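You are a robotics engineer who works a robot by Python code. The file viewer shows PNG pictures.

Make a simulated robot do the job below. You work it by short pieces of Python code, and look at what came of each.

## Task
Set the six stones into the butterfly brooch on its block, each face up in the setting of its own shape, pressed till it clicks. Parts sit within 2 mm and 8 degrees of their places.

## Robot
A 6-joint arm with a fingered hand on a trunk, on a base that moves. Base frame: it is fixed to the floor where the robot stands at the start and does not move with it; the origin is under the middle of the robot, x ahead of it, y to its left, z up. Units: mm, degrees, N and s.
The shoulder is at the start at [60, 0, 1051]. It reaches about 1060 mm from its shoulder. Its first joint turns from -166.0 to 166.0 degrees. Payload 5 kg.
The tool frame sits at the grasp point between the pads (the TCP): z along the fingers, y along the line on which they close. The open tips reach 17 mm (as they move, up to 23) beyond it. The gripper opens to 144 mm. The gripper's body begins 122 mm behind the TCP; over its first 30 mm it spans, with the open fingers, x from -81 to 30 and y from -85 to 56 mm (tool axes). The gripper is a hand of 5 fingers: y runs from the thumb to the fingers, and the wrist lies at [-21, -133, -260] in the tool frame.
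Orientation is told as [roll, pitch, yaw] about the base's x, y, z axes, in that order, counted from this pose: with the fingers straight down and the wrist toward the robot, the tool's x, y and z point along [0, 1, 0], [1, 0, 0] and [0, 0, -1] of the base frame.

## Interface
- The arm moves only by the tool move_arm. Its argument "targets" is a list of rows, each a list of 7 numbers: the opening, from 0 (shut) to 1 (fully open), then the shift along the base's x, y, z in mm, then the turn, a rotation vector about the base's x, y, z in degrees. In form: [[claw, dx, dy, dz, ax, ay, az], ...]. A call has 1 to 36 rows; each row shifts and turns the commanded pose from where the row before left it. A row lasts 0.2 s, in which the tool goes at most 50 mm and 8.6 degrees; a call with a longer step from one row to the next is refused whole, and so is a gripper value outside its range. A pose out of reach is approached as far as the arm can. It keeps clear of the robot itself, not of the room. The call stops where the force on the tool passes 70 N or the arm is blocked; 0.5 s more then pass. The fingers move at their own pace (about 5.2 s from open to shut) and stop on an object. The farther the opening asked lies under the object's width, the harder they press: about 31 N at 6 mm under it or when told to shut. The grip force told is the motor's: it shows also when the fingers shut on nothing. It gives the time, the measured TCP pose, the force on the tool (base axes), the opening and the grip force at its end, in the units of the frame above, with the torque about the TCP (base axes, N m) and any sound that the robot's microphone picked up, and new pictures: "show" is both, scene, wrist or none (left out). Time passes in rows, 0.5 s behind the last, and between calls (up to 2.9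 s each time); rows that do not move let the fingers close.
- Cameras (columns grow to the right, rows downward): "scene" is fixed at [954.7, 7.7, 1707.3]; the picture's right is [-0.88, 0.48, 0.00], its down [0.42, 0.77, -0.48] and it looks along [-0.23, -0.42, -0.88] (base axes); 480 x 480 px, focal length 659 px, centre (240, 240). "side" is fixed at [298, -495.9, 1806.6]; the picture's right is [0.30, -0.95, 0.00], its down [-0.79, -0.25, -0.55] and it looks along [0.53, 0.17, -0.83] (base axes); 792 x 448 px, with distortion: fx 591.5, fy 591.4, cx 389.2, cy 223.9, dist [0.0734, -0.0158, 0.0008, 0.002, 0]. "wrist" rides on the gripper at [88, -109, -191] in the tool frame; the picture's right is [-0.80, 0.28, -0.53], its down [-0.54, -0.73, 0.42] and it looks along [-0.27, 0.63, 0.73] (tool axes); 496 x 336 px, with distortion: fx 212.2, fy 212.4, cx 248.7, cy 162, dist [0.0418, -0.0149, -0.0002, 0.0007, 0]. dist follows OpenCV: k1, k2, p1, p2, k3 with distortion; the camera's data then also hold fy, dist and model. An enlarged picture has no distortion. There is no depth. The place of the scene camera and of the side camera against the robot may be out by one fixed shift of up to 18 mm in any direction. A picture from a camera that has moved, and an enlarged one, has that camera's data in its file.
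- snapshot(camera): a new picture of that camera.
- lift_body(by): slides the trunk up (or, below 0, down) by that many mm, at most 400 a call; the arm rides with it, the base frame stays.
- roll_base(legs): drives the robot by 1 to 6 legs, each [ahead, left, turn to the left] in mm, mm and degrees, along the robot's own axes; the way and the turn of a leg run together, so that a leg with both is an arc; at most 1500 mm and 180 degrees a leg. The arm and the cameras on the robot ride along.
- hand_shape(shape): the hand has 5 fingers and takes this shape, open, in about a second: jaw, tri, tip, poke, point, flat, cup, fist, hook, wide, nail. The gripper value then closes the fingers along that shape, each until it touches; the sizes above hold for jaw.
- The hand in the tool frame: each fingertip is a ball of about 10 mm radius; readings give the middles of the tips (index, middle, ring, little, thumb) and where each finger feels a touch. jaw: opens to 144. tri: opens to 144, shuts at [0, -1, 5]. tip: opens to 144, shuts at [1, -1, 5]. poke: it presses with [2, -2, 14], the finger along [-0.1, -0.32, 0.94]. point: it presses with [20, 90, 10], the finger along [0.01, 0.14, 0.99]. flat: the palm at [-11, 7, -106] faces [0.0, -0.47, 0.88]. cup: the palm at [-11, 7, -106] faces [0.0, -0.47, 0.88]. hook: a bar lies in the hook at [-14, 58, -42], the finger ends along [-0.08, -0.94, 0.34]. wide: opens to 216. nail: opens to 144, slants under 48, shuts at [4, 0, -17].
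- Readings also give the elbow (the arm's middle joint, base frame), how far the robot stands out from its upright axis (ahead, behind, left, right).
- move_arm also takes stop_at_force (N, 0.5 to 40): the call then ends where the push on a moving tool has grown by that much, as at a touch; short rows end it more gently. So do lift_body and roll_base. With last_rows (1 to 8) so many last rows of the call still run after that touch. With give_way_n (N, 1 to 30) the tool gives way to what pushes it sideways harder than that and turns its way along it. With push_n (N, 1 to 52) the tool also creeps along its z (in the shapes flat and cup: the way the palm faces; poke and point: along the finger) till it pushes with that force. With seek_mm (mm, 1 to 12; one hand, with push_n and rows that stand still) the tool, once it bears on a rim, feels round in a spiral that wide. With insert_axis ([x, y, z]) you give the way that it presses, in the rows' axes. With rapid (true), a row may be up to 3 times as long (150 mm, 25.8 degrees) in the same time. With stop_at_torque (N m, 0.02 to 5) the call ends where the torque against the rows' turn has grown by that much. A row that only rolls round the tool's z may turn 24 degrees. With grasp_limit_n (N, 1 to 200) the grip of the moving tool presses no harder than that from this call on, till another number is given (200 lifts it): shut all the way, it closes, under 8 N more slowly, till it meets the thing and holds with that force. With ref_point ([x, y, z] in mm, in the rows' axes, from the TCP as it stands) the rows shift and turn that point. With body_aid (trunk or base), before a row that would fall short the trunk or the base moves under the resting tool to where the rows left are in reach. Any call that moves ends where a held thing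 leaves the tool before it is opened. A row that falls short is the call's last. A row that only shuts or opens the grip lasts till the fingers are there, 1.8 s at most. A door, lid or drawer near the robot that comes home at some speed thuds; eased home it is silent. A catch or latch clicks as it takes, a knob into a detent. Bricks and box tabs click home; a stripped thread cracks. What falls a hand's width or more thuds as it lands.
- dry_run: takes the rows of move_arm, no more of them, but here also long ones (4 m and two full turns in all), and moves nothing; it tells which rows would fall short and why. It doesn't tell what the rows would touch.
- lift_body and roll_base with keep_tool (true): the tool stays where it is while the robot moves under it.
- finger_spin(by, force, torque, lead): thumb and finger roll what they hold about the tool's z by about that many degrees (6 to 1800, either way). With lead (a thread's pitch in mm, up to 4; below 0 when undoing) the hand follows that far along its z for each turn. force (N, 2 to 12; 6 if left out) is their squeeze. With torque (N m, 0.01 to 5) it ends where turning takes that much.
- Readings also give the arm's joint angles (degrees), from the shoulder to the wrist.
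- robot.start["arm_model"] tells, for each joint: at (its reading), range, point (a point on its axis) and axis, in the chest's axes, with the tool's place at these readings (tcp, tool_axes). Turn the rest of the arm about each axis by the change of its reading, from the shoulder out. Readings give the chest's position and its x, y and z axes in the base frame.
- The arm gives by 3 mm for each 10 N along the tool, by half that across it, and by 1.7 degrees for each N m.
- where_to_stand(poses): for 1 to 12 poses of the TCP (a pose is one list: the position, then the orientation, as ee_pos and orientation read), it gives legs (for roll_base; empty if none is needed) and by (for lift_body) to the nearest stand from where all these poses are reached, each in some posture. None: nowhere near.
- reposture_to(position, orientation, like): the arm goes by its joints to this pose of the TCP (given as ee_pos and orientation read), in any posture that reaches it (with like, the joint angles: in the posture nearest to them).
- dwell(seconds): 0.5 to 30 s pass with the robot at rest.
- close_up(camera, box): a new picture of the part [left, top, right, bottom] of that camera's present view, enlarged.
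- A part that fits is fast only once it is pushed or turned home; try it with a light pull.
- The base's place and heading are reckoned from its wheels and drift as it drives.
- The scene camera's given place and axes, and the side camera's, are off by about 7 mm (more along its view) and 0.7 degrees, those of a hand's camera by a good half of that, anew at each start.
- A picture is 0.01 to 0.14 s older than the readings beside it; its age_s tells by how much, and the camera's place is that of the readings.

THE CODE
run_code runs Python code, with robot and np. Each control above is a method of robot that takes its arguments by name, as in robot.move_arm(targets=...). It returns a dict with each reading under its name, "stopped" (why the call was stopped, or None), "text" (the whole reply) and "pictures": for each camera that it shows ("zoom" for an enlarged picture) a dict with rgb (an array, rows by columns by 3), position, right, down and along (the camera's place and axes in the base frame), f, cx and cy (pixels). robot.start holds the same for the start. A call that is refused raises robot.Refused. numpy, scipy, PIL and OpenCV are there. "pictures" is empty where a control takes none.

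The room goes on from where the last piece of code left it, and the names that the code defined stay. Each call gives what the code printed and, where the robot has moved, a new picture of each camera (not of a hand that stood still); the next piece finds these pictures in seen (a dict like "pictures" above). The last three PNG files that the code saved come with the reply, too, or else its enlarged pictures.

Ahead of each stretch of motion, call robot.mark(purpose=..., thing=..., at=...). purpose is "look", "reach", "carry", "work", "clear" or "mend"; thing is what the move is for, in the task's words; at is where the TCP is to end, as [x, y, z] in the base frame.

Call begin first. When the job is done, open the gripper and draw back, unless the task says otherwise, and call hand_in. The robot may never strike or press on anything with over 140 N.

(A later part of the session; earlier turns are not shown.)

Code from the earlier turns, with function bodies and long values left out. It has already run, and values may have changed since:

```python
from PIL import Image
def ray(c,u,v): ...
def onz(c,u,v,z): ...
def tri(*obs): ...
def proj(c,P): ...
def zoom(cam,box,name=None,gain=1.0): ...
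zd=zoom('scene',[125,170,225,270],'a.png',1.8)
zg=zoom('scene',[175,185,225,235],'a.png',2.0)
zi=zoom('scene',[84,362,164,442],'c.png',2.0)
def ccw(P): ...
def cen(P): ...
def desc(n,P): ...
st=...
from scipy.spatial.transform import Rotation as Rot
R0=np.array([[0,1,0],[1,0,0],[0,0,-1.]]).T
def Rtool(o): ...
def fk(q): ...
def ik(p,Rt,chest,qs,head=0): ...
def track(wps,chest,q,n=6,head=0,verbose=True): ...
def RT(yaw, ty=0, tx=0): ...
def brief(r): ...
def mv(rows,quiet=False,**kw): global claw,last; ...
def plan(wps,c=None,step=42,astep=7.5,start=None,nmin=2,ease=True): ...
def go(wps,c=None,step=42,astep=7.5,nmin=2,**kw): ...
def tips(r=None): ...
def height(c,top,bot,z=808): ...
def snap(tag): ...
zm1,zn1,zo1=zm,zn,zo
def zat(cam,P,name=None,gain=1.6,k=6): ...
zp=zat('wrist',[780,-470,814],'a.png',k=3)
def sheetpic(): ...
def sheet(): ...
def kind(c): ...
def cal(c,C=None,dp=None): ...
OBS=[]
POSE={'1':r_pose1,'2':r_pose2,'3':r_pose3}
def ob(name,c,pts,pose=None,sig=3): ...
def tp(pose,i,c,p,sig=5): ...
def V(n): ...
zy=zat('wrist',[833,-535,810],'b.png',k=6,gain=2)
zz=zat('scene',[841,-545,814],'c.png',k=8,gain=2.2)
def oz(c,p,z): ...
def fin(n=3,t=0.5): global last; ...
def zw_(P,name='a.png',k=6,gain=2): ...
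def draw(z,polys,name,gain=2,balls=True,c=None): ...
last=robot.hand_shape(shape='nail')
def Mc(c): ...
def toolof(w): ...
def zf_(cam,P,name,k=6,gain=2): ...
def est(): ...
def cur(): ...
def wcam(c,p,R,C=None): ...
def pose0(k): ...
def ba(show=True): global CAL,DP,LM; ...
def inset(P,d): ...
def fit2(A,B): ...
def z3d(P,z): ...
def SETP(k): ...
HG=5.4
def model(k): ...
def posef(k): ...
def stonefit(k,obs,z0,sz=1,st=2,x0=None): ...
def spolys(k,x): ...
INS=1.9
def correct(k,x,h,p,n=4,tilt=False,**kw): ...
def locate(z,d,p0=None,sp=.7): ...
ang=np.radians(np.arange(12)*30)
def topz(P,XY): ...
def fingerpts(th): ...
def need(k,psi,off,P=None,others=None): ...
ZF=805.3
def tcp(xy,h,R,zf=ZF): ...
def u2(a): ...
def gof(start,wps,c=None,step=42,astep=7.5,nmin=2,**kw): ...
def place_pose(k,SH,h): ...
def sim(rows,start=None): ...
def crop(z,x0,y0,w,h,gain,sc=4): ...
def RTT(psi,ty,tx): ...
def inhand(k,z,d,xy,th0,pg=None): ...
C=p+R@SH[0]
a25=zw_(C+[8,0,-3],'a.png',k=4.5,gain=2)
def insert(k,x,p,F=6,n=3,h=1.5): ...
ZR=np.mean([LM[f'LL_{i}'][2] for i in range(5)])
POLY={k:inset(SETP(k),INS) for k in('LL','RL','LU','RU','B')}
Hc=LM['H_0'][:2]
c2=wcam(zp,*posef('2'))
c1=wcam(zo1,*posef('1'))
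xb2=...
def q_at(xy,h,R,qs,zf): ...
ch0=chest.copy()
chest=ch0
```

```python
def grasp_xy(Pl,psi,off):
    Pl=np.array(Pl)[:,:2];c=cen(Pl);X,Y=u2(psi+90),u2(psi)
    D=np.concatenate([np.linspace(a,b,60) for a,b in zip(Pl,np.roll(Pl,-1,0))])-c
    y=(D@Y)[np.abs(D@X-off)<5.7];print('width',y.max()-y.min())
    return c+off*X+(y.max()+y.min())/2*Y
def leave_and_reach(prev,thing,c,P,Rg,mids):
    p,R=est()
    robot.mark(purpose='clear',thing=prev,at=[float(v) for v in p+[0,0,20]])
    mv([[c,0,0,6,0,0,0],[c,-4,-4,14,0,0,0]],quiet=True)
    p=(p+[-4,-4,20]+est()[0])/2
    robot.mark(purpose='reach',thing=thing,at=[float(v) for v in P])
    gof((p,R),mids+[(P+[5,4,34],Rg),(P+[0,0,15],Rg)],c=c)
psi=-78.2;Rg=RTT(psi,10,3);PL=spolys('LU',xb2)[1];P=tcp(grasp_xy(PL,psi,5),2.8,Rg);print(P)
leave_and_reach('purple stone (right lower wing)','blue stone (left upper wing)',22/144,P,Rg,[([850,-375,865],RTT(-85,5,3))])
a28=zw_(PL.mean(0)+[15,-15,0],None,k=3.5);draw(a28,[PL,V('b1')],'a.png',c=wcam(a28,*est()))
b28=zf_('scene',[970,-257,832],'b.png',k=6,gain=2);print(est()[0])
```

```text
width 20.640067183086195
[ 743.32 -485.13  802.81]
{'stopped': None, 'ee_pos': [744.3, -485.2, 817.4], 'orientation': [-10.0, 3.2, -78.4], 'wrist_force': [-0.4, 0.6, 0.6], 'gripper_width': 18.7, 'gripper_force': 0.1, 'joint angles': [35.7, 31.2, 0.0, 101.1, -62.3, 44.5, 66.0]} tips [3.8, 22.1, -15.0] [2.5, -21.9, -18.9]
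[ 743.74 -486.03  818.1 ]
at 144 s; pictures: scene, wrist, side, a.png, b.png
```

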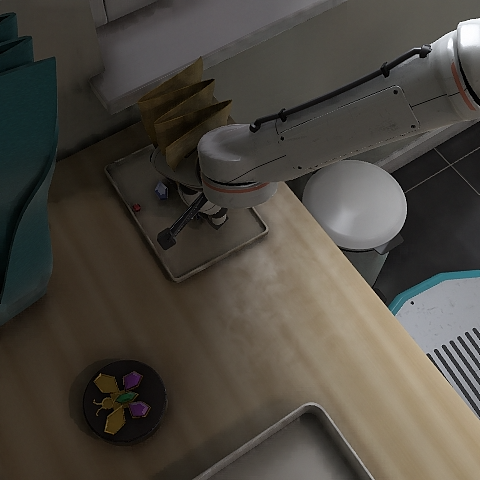

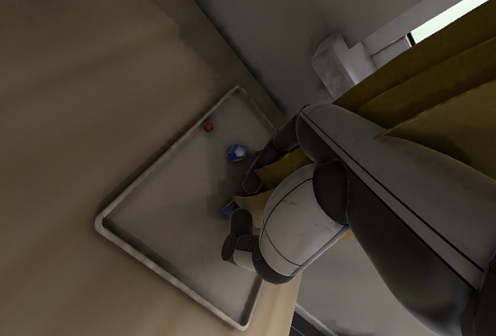

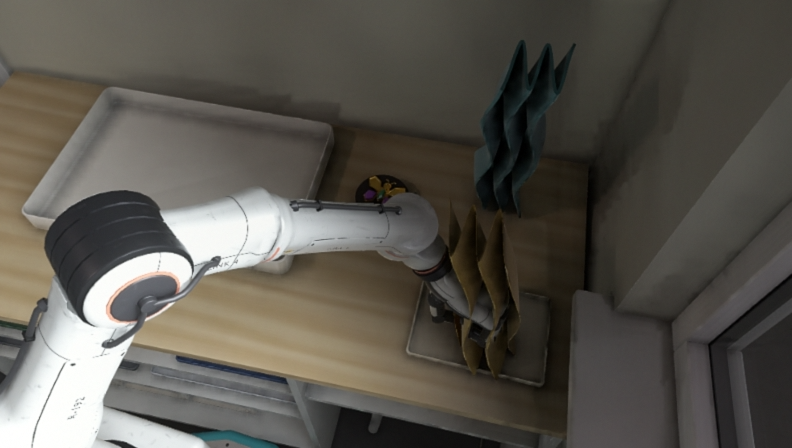

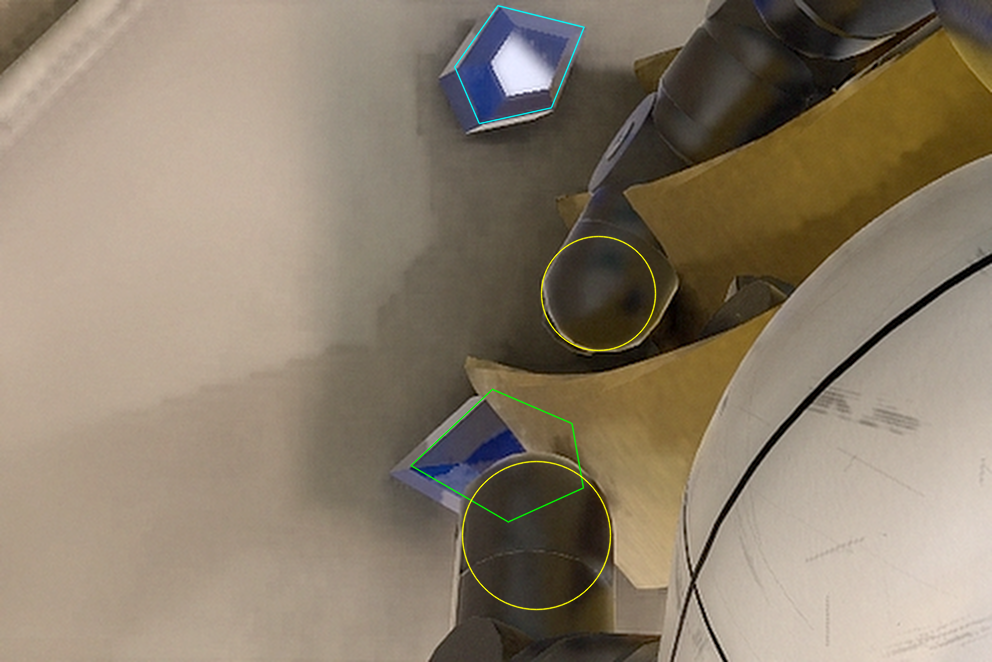

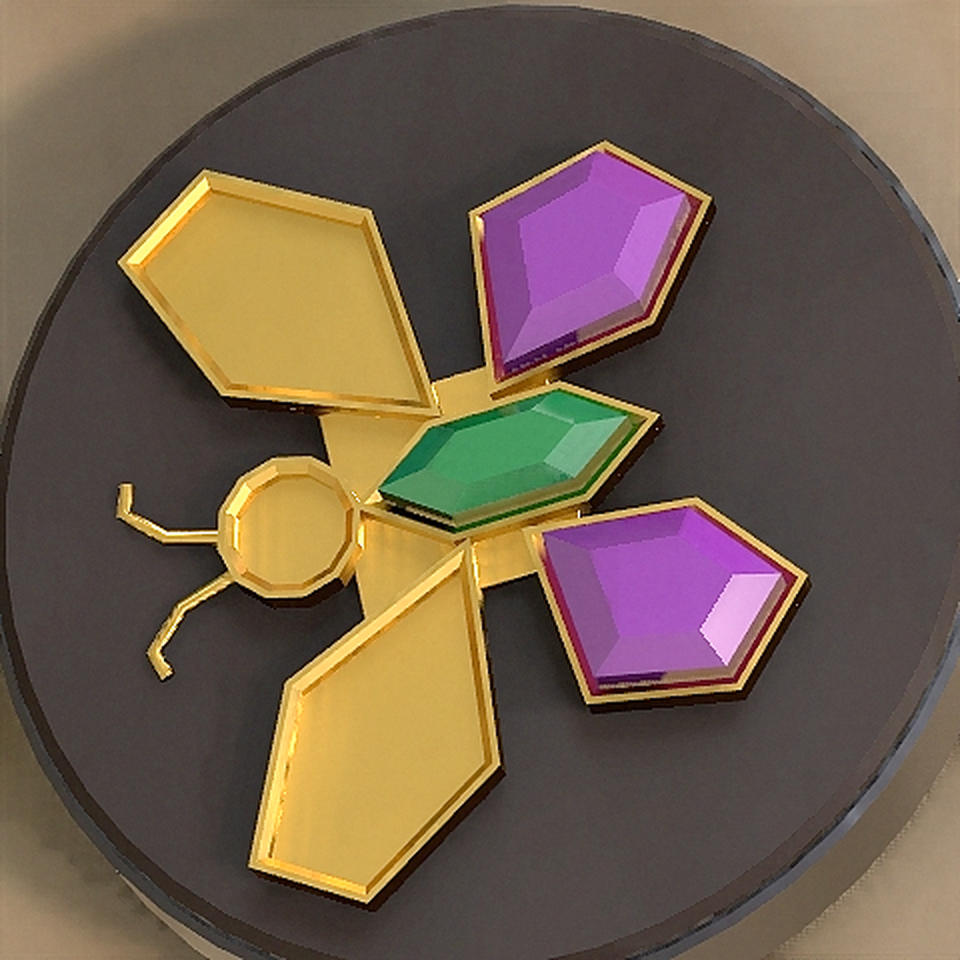

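```python
p,R=est();p[2]=(p[2]+P[2]+15)/2
gof((p,R),[(P+[0,0,4],Rg),(P,Rg)],step=3.5,stop_at_force=2.5)
print(est()[0],P)
mv([[0]*7]*4,grasp_limit_n=5)
a29=zw_(PL.mean(0),'a.png',k=6,gain=3)
pg,Rgr=est();pg=(pg+P)/2
```

```text
{'stopped': None, 'ee_pos': [743.9, -484.8, 802.3], 'orientation': [-9.7, 2.9, -77.8], 'wrist_force': [0.5, 0.4, 0.1], 'gripper_width': 18.7, 'gripper_force': 0.0, 'joint angles': [35.7, 32.4, 0.0, 102.1, -64.3, 42.4, 69.5]} tips [3.8, 22.1, -15.0] [2.5, -21.9, -18.9]
[ 743.41 -484.55  801.74] [ 743.32 -485.13  802.81]
{'stopped': None, 'ee_pos': [744.0, -484.7, 802.4], 'orientation': [-9.7, 2.9, -77.8], 'wrist_force': [-0.4, -1.1, -0.2], 'gripper_width': 14.0, 'gripper_force': 4.7, 'joint angles': [35.7, 32.3, 0.0, 102.1, -64.3, 42.4, 69.5]} tips [4.1, 16.3, -15.5] [2.7, -17.8, -18.6]
   > mean force: [-0.1, -0.06, 0.16]
   > touch: [[-1.5, 9.8, -7.8], -, -, -, [-1.9, -9.5, -7.9]]
at 147 s; pictures: scene, wrist, side, a.png
```

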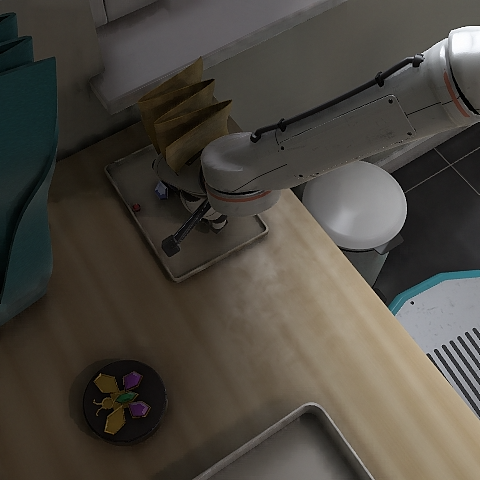

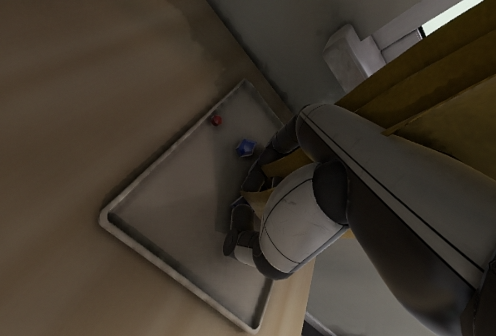

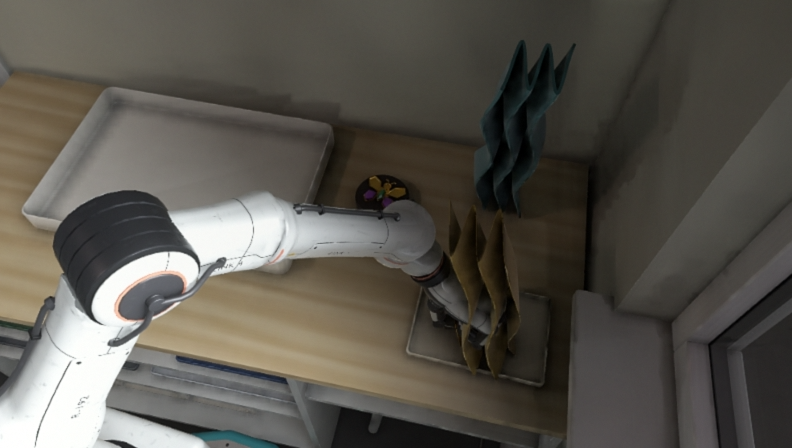

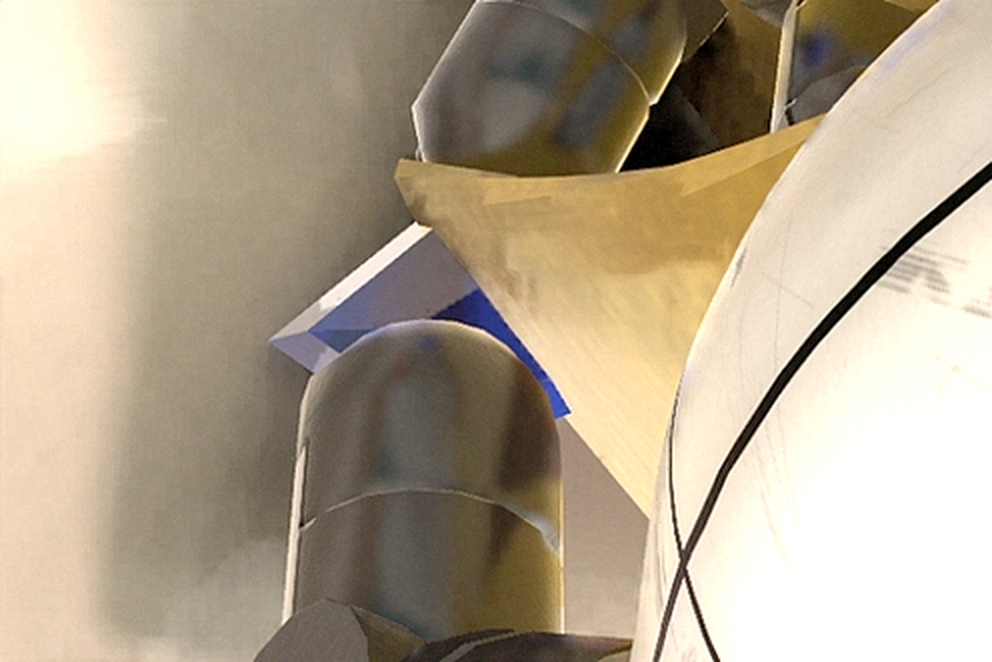

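```python
wc=wcam(a29,pg,Rgr)
b0=onz(wc,135,171,ZF);bb=onz(wc,207,111.5,ZF);t0=onz(wc,307/2,331/2,ZF+HG);tt=onz(wc,431/2,230/2,ZF+HG)
m,_=model('LU');e=m['b4']-m['b0'];a0=np.arctan2(e[1],e[0])
ths=[np.degrees(np.arctan2(*(q-o)[[1,0]])-a0)%360-360 for o,q in((b0,bb),(t0,tt))];print(ths,b0,t0)
Rs=Rot.from_euler('z',np.mean(ths),degrees=True).as_matrix();xs=np.r_[(b0+t0)[:2]/2,ZF]-Rs@m['b0'];SH=(Rgr.T@(xs-pg),Rgr.T@Rs)
PB,RB=place_pose('LU',SH,9);print(xs,SH[0],PB,Rot.from_matrix(RB@R0.T).as_euler('xyz',degrees=True))
wps=[(pg+[0,0,22],Rgr),([790,-430,885],RTT(-45,3,8)),([880,-330,900],RTT(20,4,6)),([955,-258,880],RTT(75,9,4)),(PB+[-5,-2,14],RB),(PB,RB)]
rows=plan(wps,c=0,step=30,astep=6.5,start=(pg,Rgr));o=sim(rows,(pg,Rgr));print(robot.dry_run(targets=rows)['text'])
```

```text
[np.float64(-179.1177430579422), np.float64(-179.71691937764174)] [ 757.54 -472.45  805.3 ] [ 757.58 -472.61  810.7 ]
[ 743.3  -485.87  805.3 ] [-0.84  0.84 -2.93] [ 990.56 -236.48  839.17] [ -9.65   2.9  101.57]
rows 30 max step [ 1.  6.  0. 10. 10.  9. 13.  0.] min j5 30.0 end [  24.   72.    0.   26.   -7.  118. -170.    0.]
every row is in reach
fingertips at the last pose, as now bent (base frame): [[980.0, -221.0, 853.0], [989.0, -238.0, 920.0], [1010.0, -236.0, 934.0], [1025.0, -234.0, 945.0], [988.0, -255.0, 857.0]]
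at 147 s; pictures: scene, wrist, side
```

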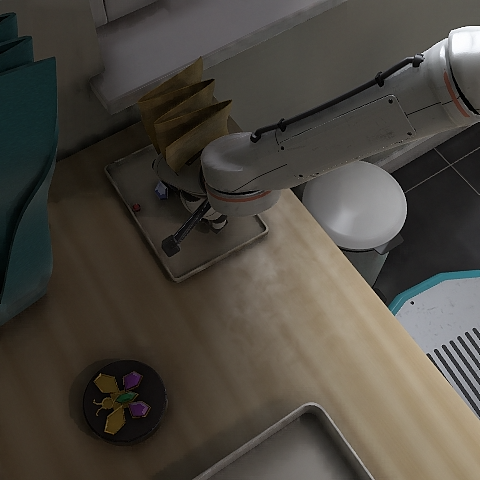

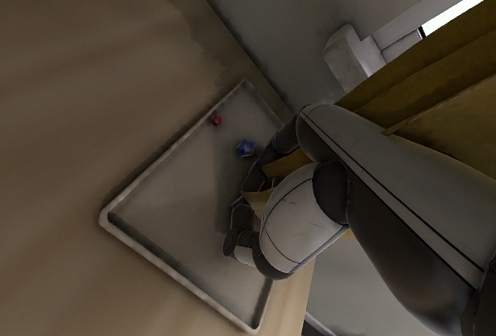

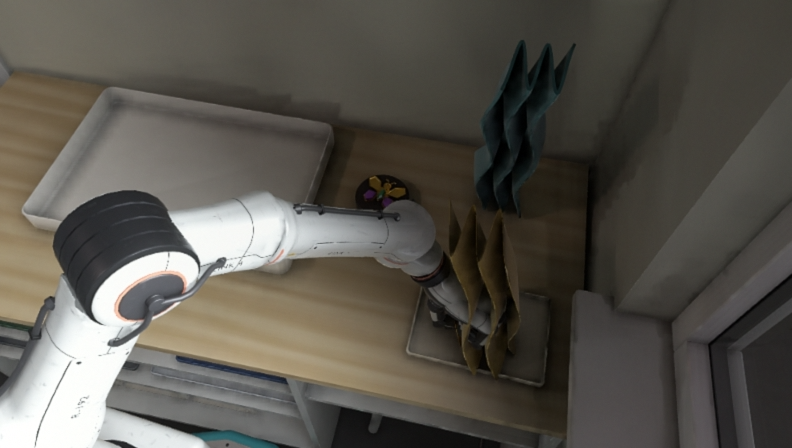

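```python
robot.mark(purpose='carry',thing='blue stone (left upper wing)',at=[float(v) for v in PB-[0,0,10]])
mv(rows)
POSE['30']=last;p,R=est();C=p+R@SH[0];print(p)
a30=zw_(C+[-12,-5,-4],'a.png',k=4.5,gain=2.2);b30=zf_('scene',C,'b.png',k=8,gain=2.5);c30=zf_('side',C,'c.png',k=10,gain=2)
```

```text
{'stopped': None, 'ee_pos': [990.6, -236.8, 838.6], 'orientation': [-9.8, 2.5, 101.5], 'wrist_force': [-0.2, 0.1, -0.4], 'gripper_width': 13.4, 'gripper_force': 4.9, 'joint angles': [24.5, 71.7, 0.0, 26.2, -7.1, 118.2, -169.8]} tips [4.2, 17.9, -16.0] [2.7, -17.8, -18.6]
   > touch: [[-2.2, 10.6, -7.2], -, -, -, [-1.3, -9.7, -7.0]]
[ 991.33 -236.21  839.38]
at 154 s; pictures: scene, wrist, side, a.png, b.png, c.png
```

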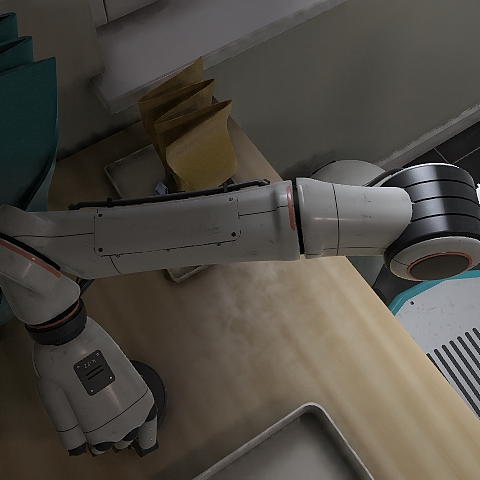

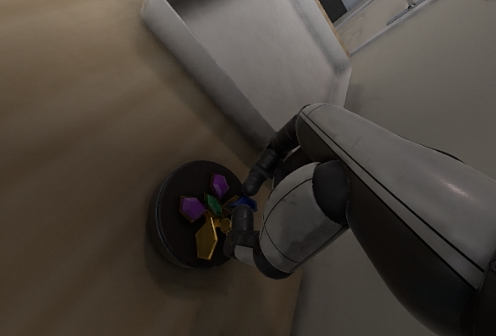

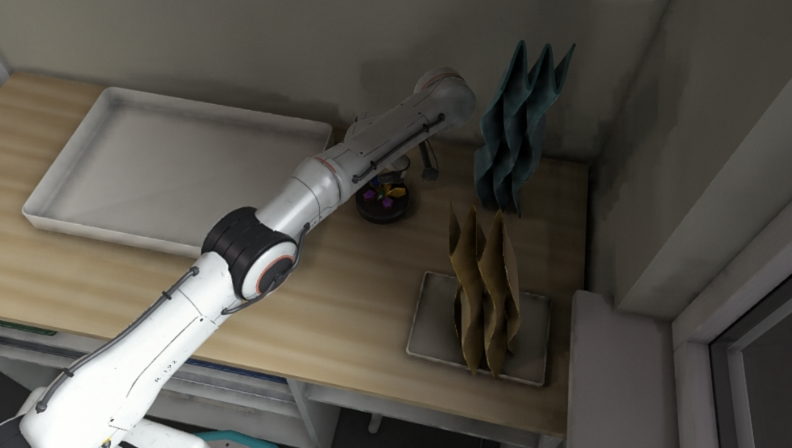

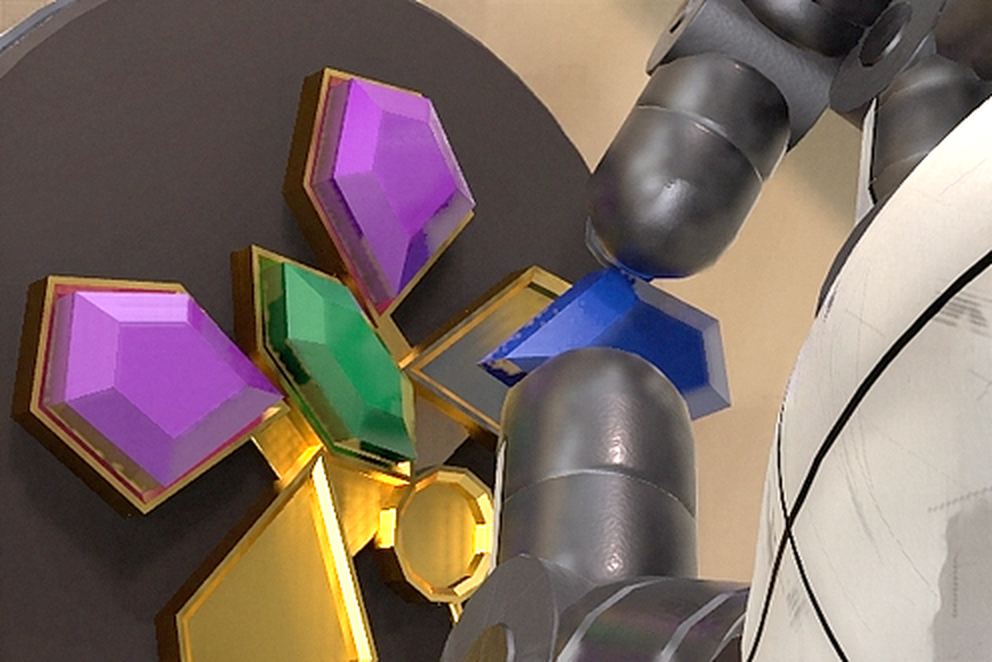

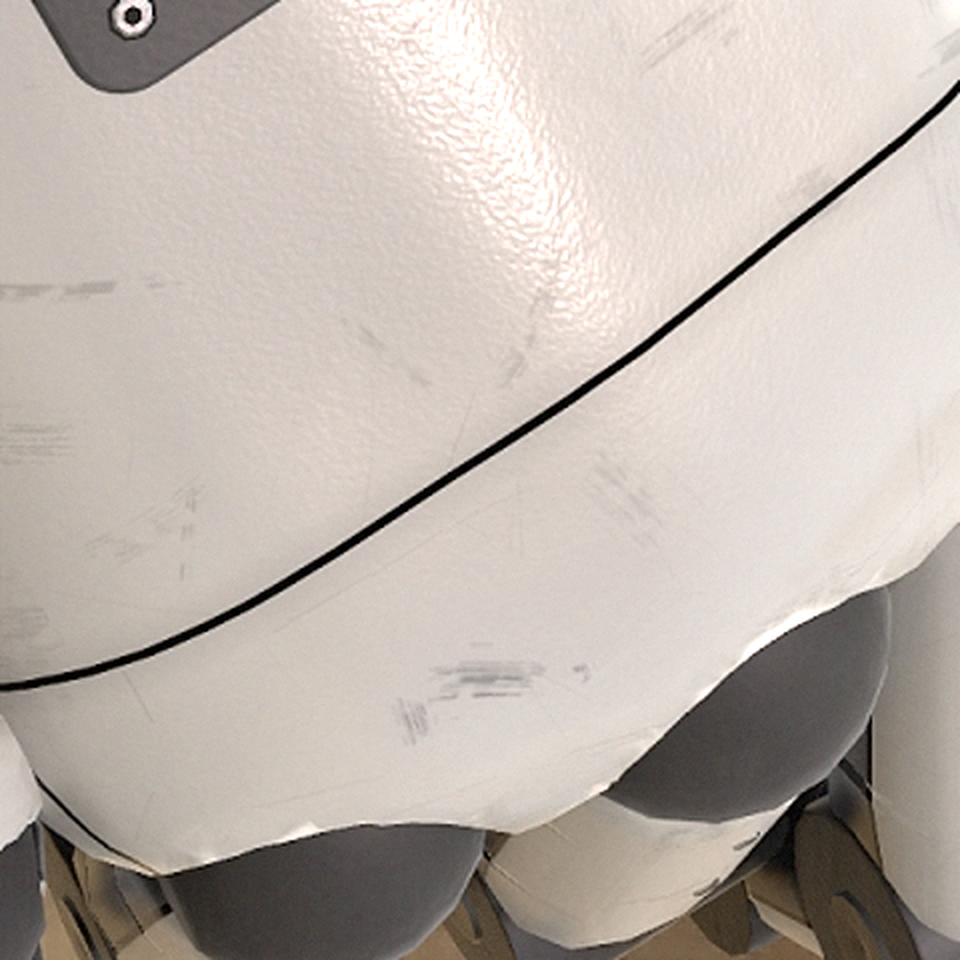

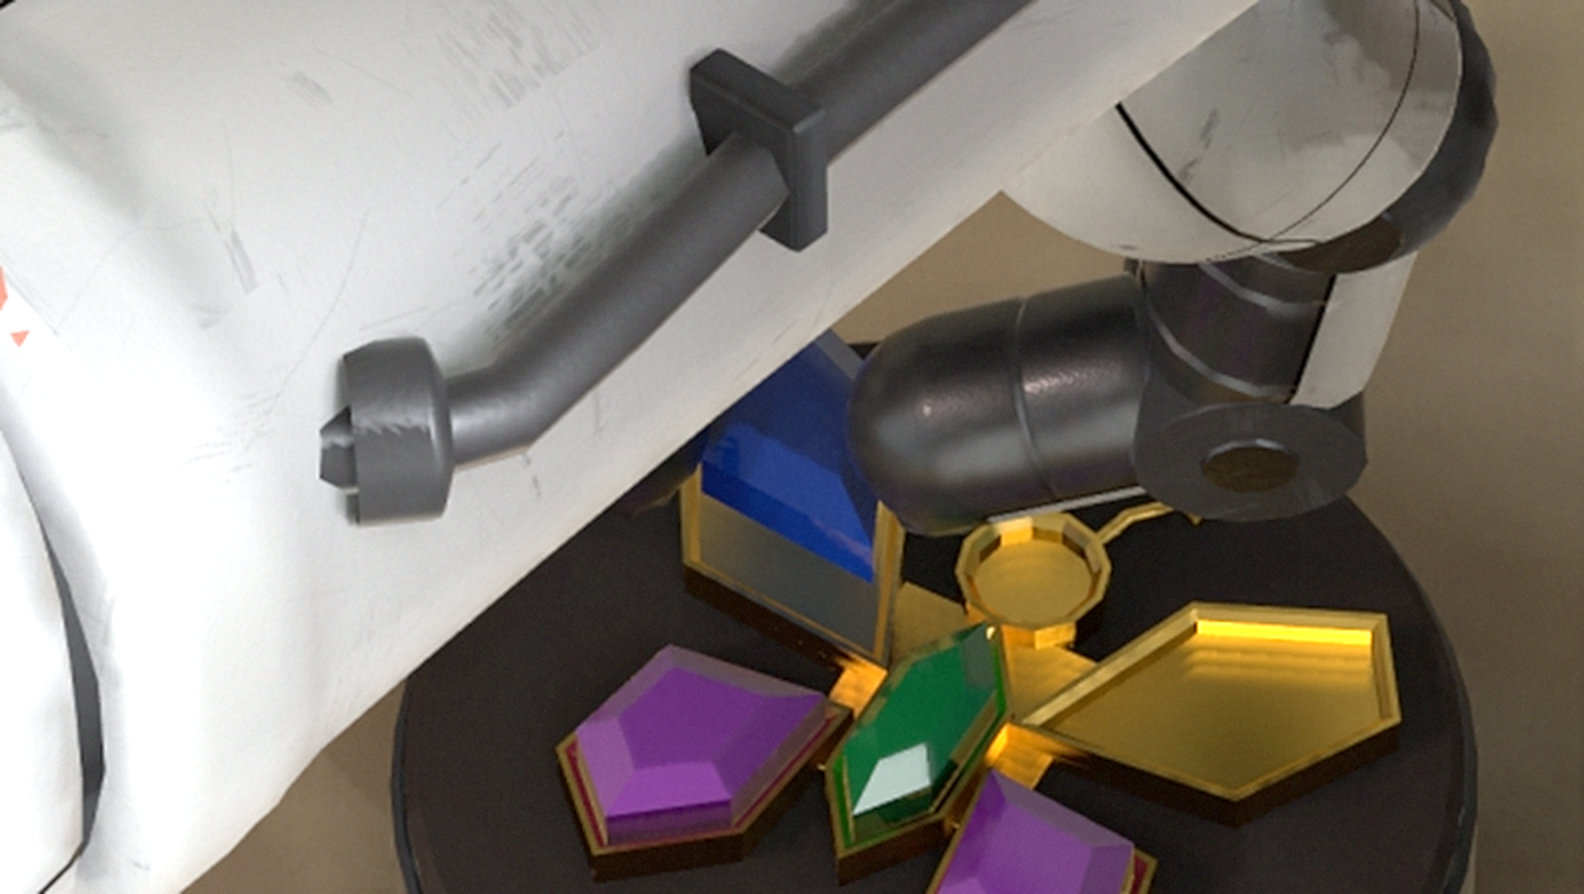

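```python
ob('LU',a30,[(403,368),(534,266)],'30');ob('LL',a30,[None,(302,185),(327,68)],'30');ob('RL',a30,[None,(144,514),(30,410),(49,276)],'30');ob('B',a30,[None,None,None,(252,245)],'30');ob('RU',a30,[None,(176,616)],'30');ob('H',a30,[(444,534)],'30')
ba(False);ZR=np.mean([LM[f'LL_{i}'][2] for i in range(5)])
p,R=posef('30');wc=wcam(a30,p,R);print(p,ZR,DP['30'])
x=stonefit('LU',[(wc,dict(b0=(479,363),t0=(507,354),t4=(615,263),b4=(588,273),t3=(718,320),t2=(731,405))),(cal(c30),dict(b0=(872,583),t0=(873,550),b4=(701,492),t4=(700,461)))],(p+R@SH[0])[2],sz=.7,st=3)
draw(a30,spolys('LU',x)+[SETP('LU')],'a.png',c=wc,balls=False,gain=2);draw(c30,spolys('LU',x)+[SETP('LU')],'b.png',balls=False,gain=2)
```

```text
[ 991.42 -236.31  839.42] 833.104296521384 [ 0.08 -0.1   0.05 -0.01 -0.02  0.03]
stone [ 991.48 -235.28  842.88    0.66   -0.15    0.42] off [0.83 0.09] height over rim 9.78 rms 0.37 sd [0.24 0.23 0.35 0.91 0.98 0.46]
at 154 s; pictures: a.png, b.png
```

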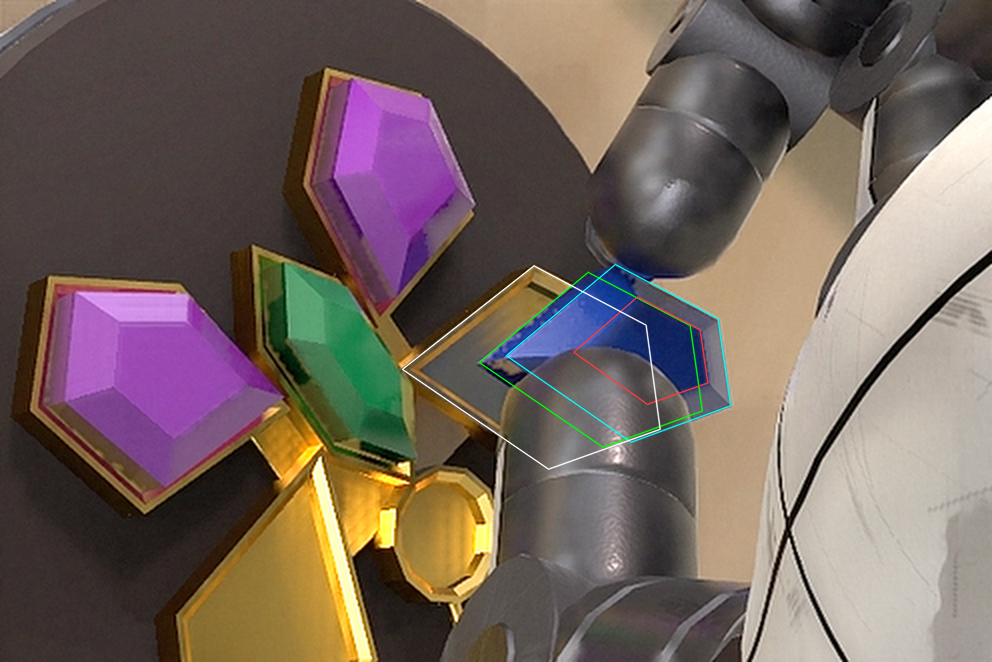

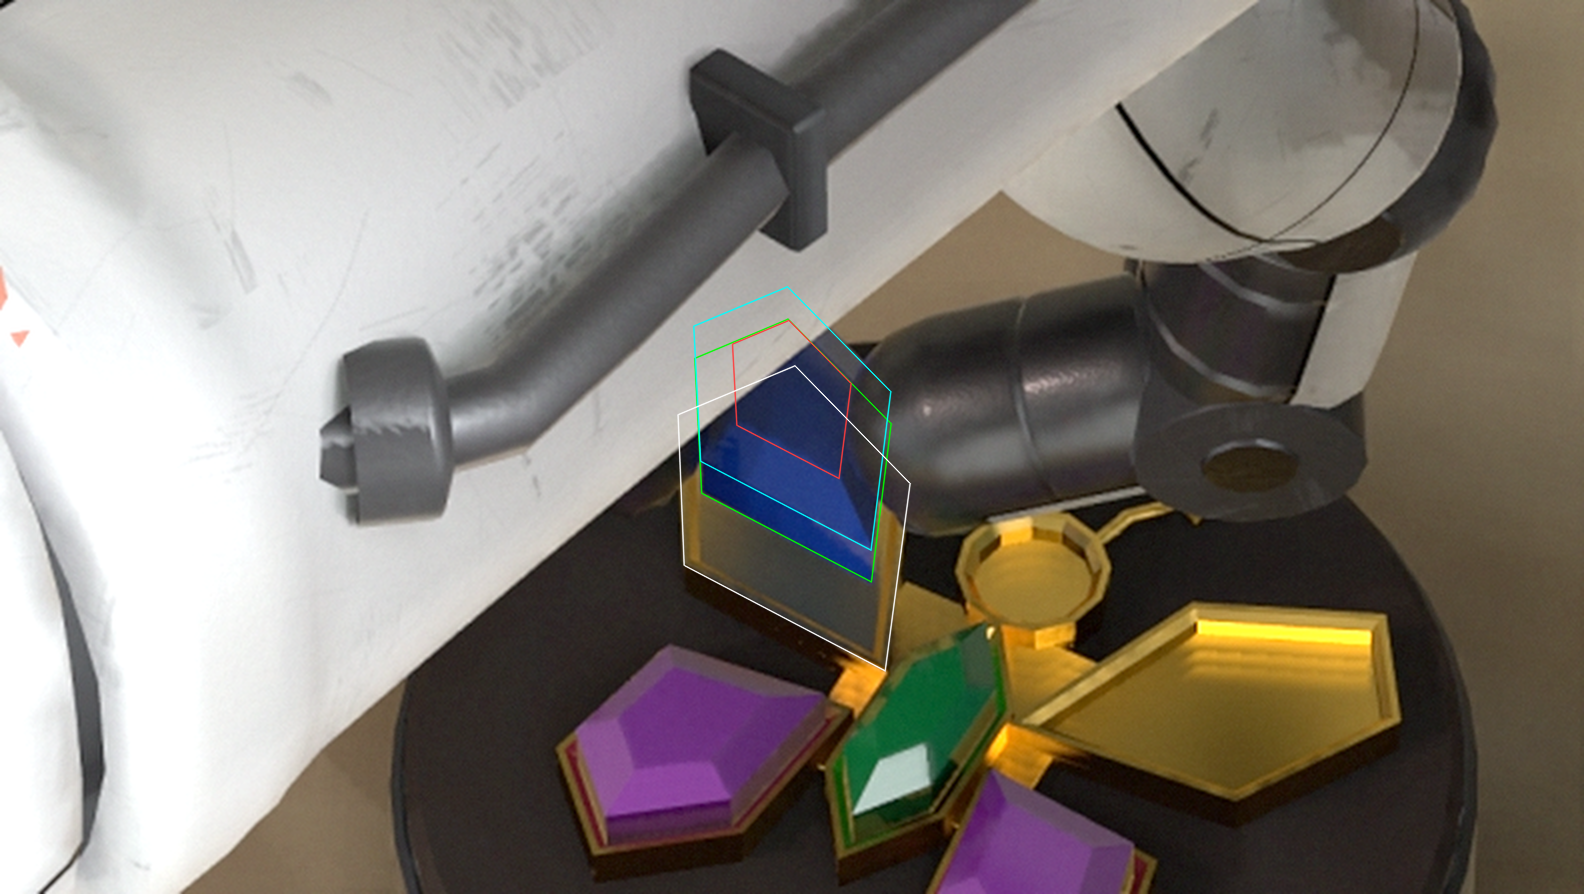

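```python
robot.mark(purpose='work',thing='blue stone (left upper wing)',at=[990.5,-236.4,828])
x[0]+=.35
insert('LU',x,p,F=9,n=4,h=1);print(est()[0])
xe=np.r_[model('LU')[1],ZR-1.1,0,0,0]
a31=zw_(C+[-12,-5,-8],'a.png',k=4.5,gain=2.2);c31=zf_('side',C,None,k=10);draw(c31,spolys('LU',xe)[1:2],'b.png',balls=False,gain=2)
```

```text
{'stopped': "stopped in row 16: the force on the tool changed by as much as was asked; the commanded pose now lies on the row's line, as far along as the tool got", 'ee_pos': [988.7, -236.1, 827.6], 'orientation': [-9.8, 2.5, 101.4], 'wrist_force': [-1.0, -0.4, 1.8], 'gripper_width': 13.9, 'gripper_force': 5.0, 'joint angles': [24.5, 71.8, 0.0, 27.7, -6.1, 116.2, -169.5]} tips [4.2, 17.9, -16.0] [2.7, -17.8, -18.6]
   > touch: [[3.0, 11.0, -7.4], -, -, -, [-2.0, -10.5, -7.8]]
   > heard: snap
   > stopped in row 16: the force on the tool changed by as much as was asked; the commanded pose now lies on the row's line, as far along as the tool got
[ 990.17 -236.21  827.38]
at 158 s; pictures: scene, wrist, side, a.png, b.png
```

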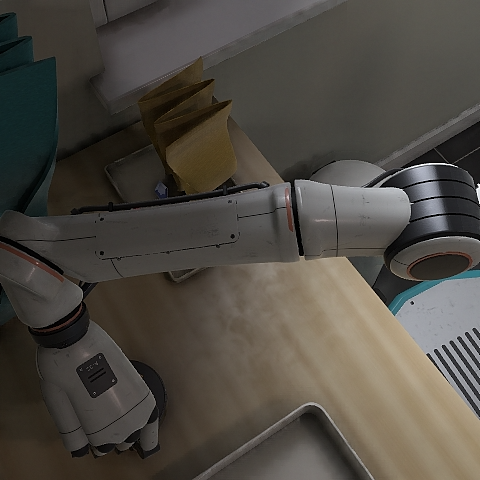

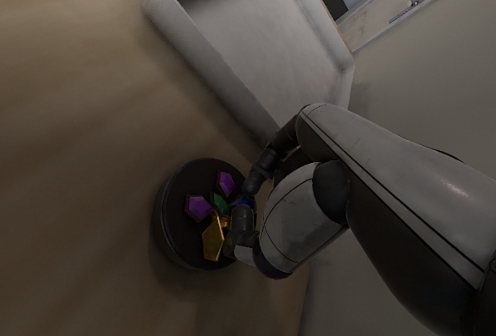

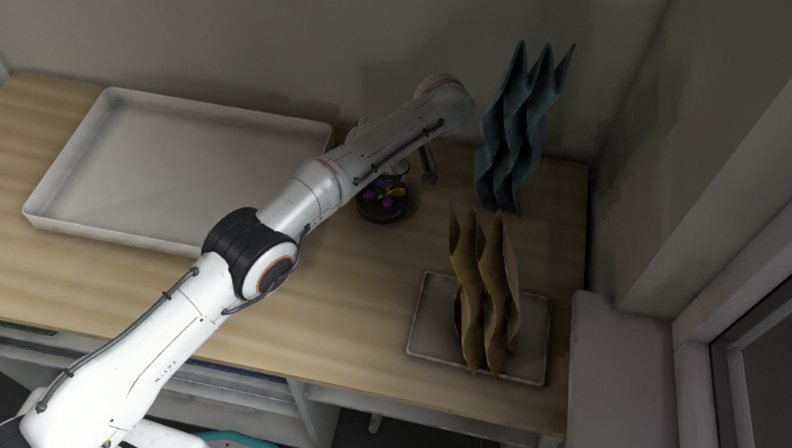

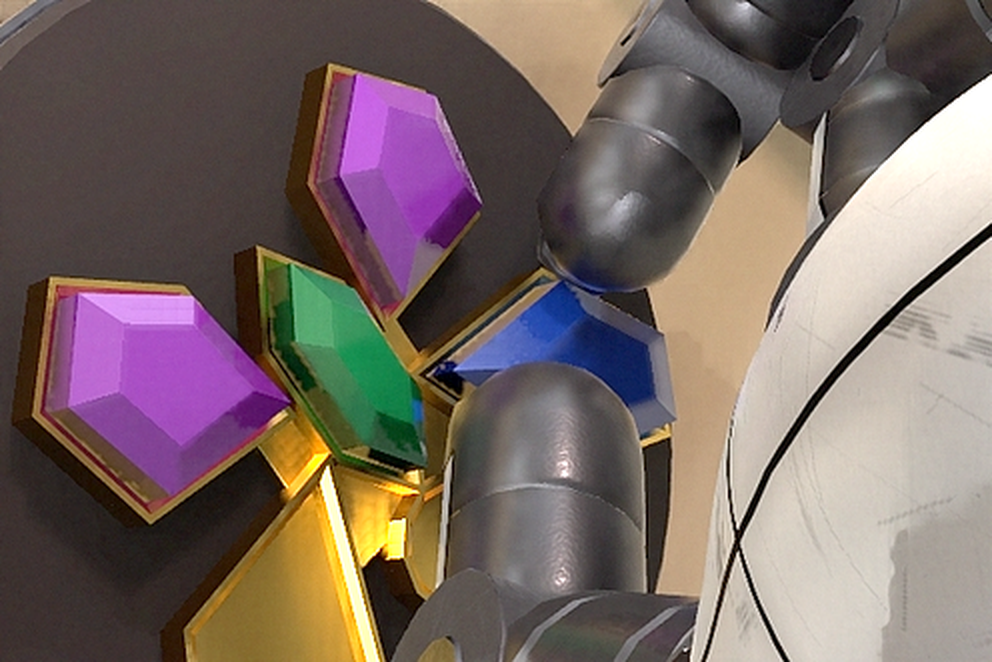

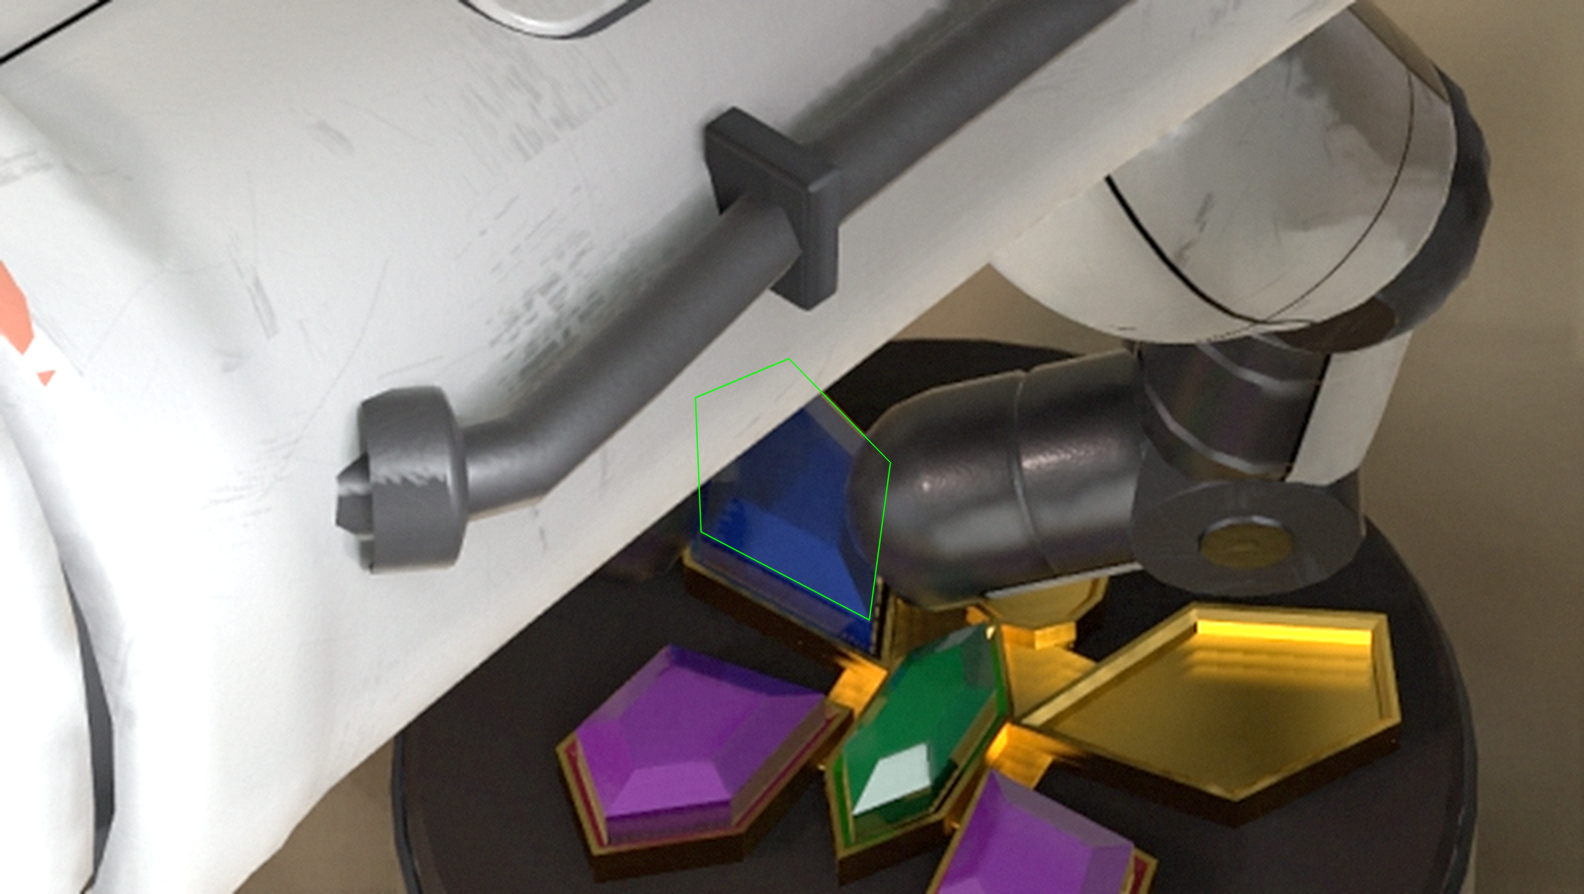

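```python
mv([[0,0,0,1.2,0,0,0]]*3+[[0]*7]*2)
c32=zf_('side',C,None,k=10);draw(c32,spolys('LU',xe)[1:2],'c.png',balls=False,gain=2)
from scipy.ndimage import map_coordinates
def topview(z,c,P,half=11,n=660,gain=2):
    g=np.linspace(-half,half,n);X,Y=np.meshgrid(g,-g);Q=np.c_[P[0]+X.ravel(),P[1]+Y.ravel(),np.full(n*n,P[2])];uv=proj(c,Q)-.5
    im=np.stack([map_coordinates(z['rgb'][...,k].astype(float),[uv[:,1],uv[:,0]],order=3).reshape(n,n) for k in range(3)],-1)
    return np.ascontiguousarray((255*np.clip(im/255*gain,0,1)**.8).astype(np.uint8))
Hc=LM['H_0'][:2];c6=wcam(zy,*posef('6'))
rc=(oz(zz,(469,450),ZF+8.1)+onz(c6,443/2,330/2,ZF+8.1))/2;print(rc,Hc)
Image.fromarray(np.hstack([topview(zi,cal(zi),[*Hc,ZR]),topview(a25,wcam(a25,*posef('25')),[*Hc,ZR],gain=1.5)])).save('a.png')
Image.fromarray(np.hstack([topview(zz,cal(zz),[*rc[:2],ZF+HG],gain=2.5),topview(zy,c6,[*rc[:2],ZF+HG],gain=2.5)])).save('b.png')
```

```text
{'stopped': 'stopped in row 5: the held thing left the tool; the commanded pose is now the measured one', 'ee_pos': [990.5, -236.8, 832.2], 'orientation': [-9.8, 2.5, 101.5], 'wrist_force': [0.5, 0.1, 0.9], 'gripper_width': 0.9, 'gripper_force': 4.8, 'joint angles': [24.5, 71.4, 0.0, 27.7, -6.4, 116.7, -169.5]} tips [4.7, 8.8, -17.7] [2.2, -10.8, -18.8]
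   > mean force: [-0.62, -0.17, 0.8]
   > stopped in row 5: the held thing left the tool; the commanded pose is now the measured one
[ 832.21 -533.64  813.4 ] [ 990.59 -261.52]
at 159 s; pictures: scene, wrist, side, c.png, a.png, b.png
```

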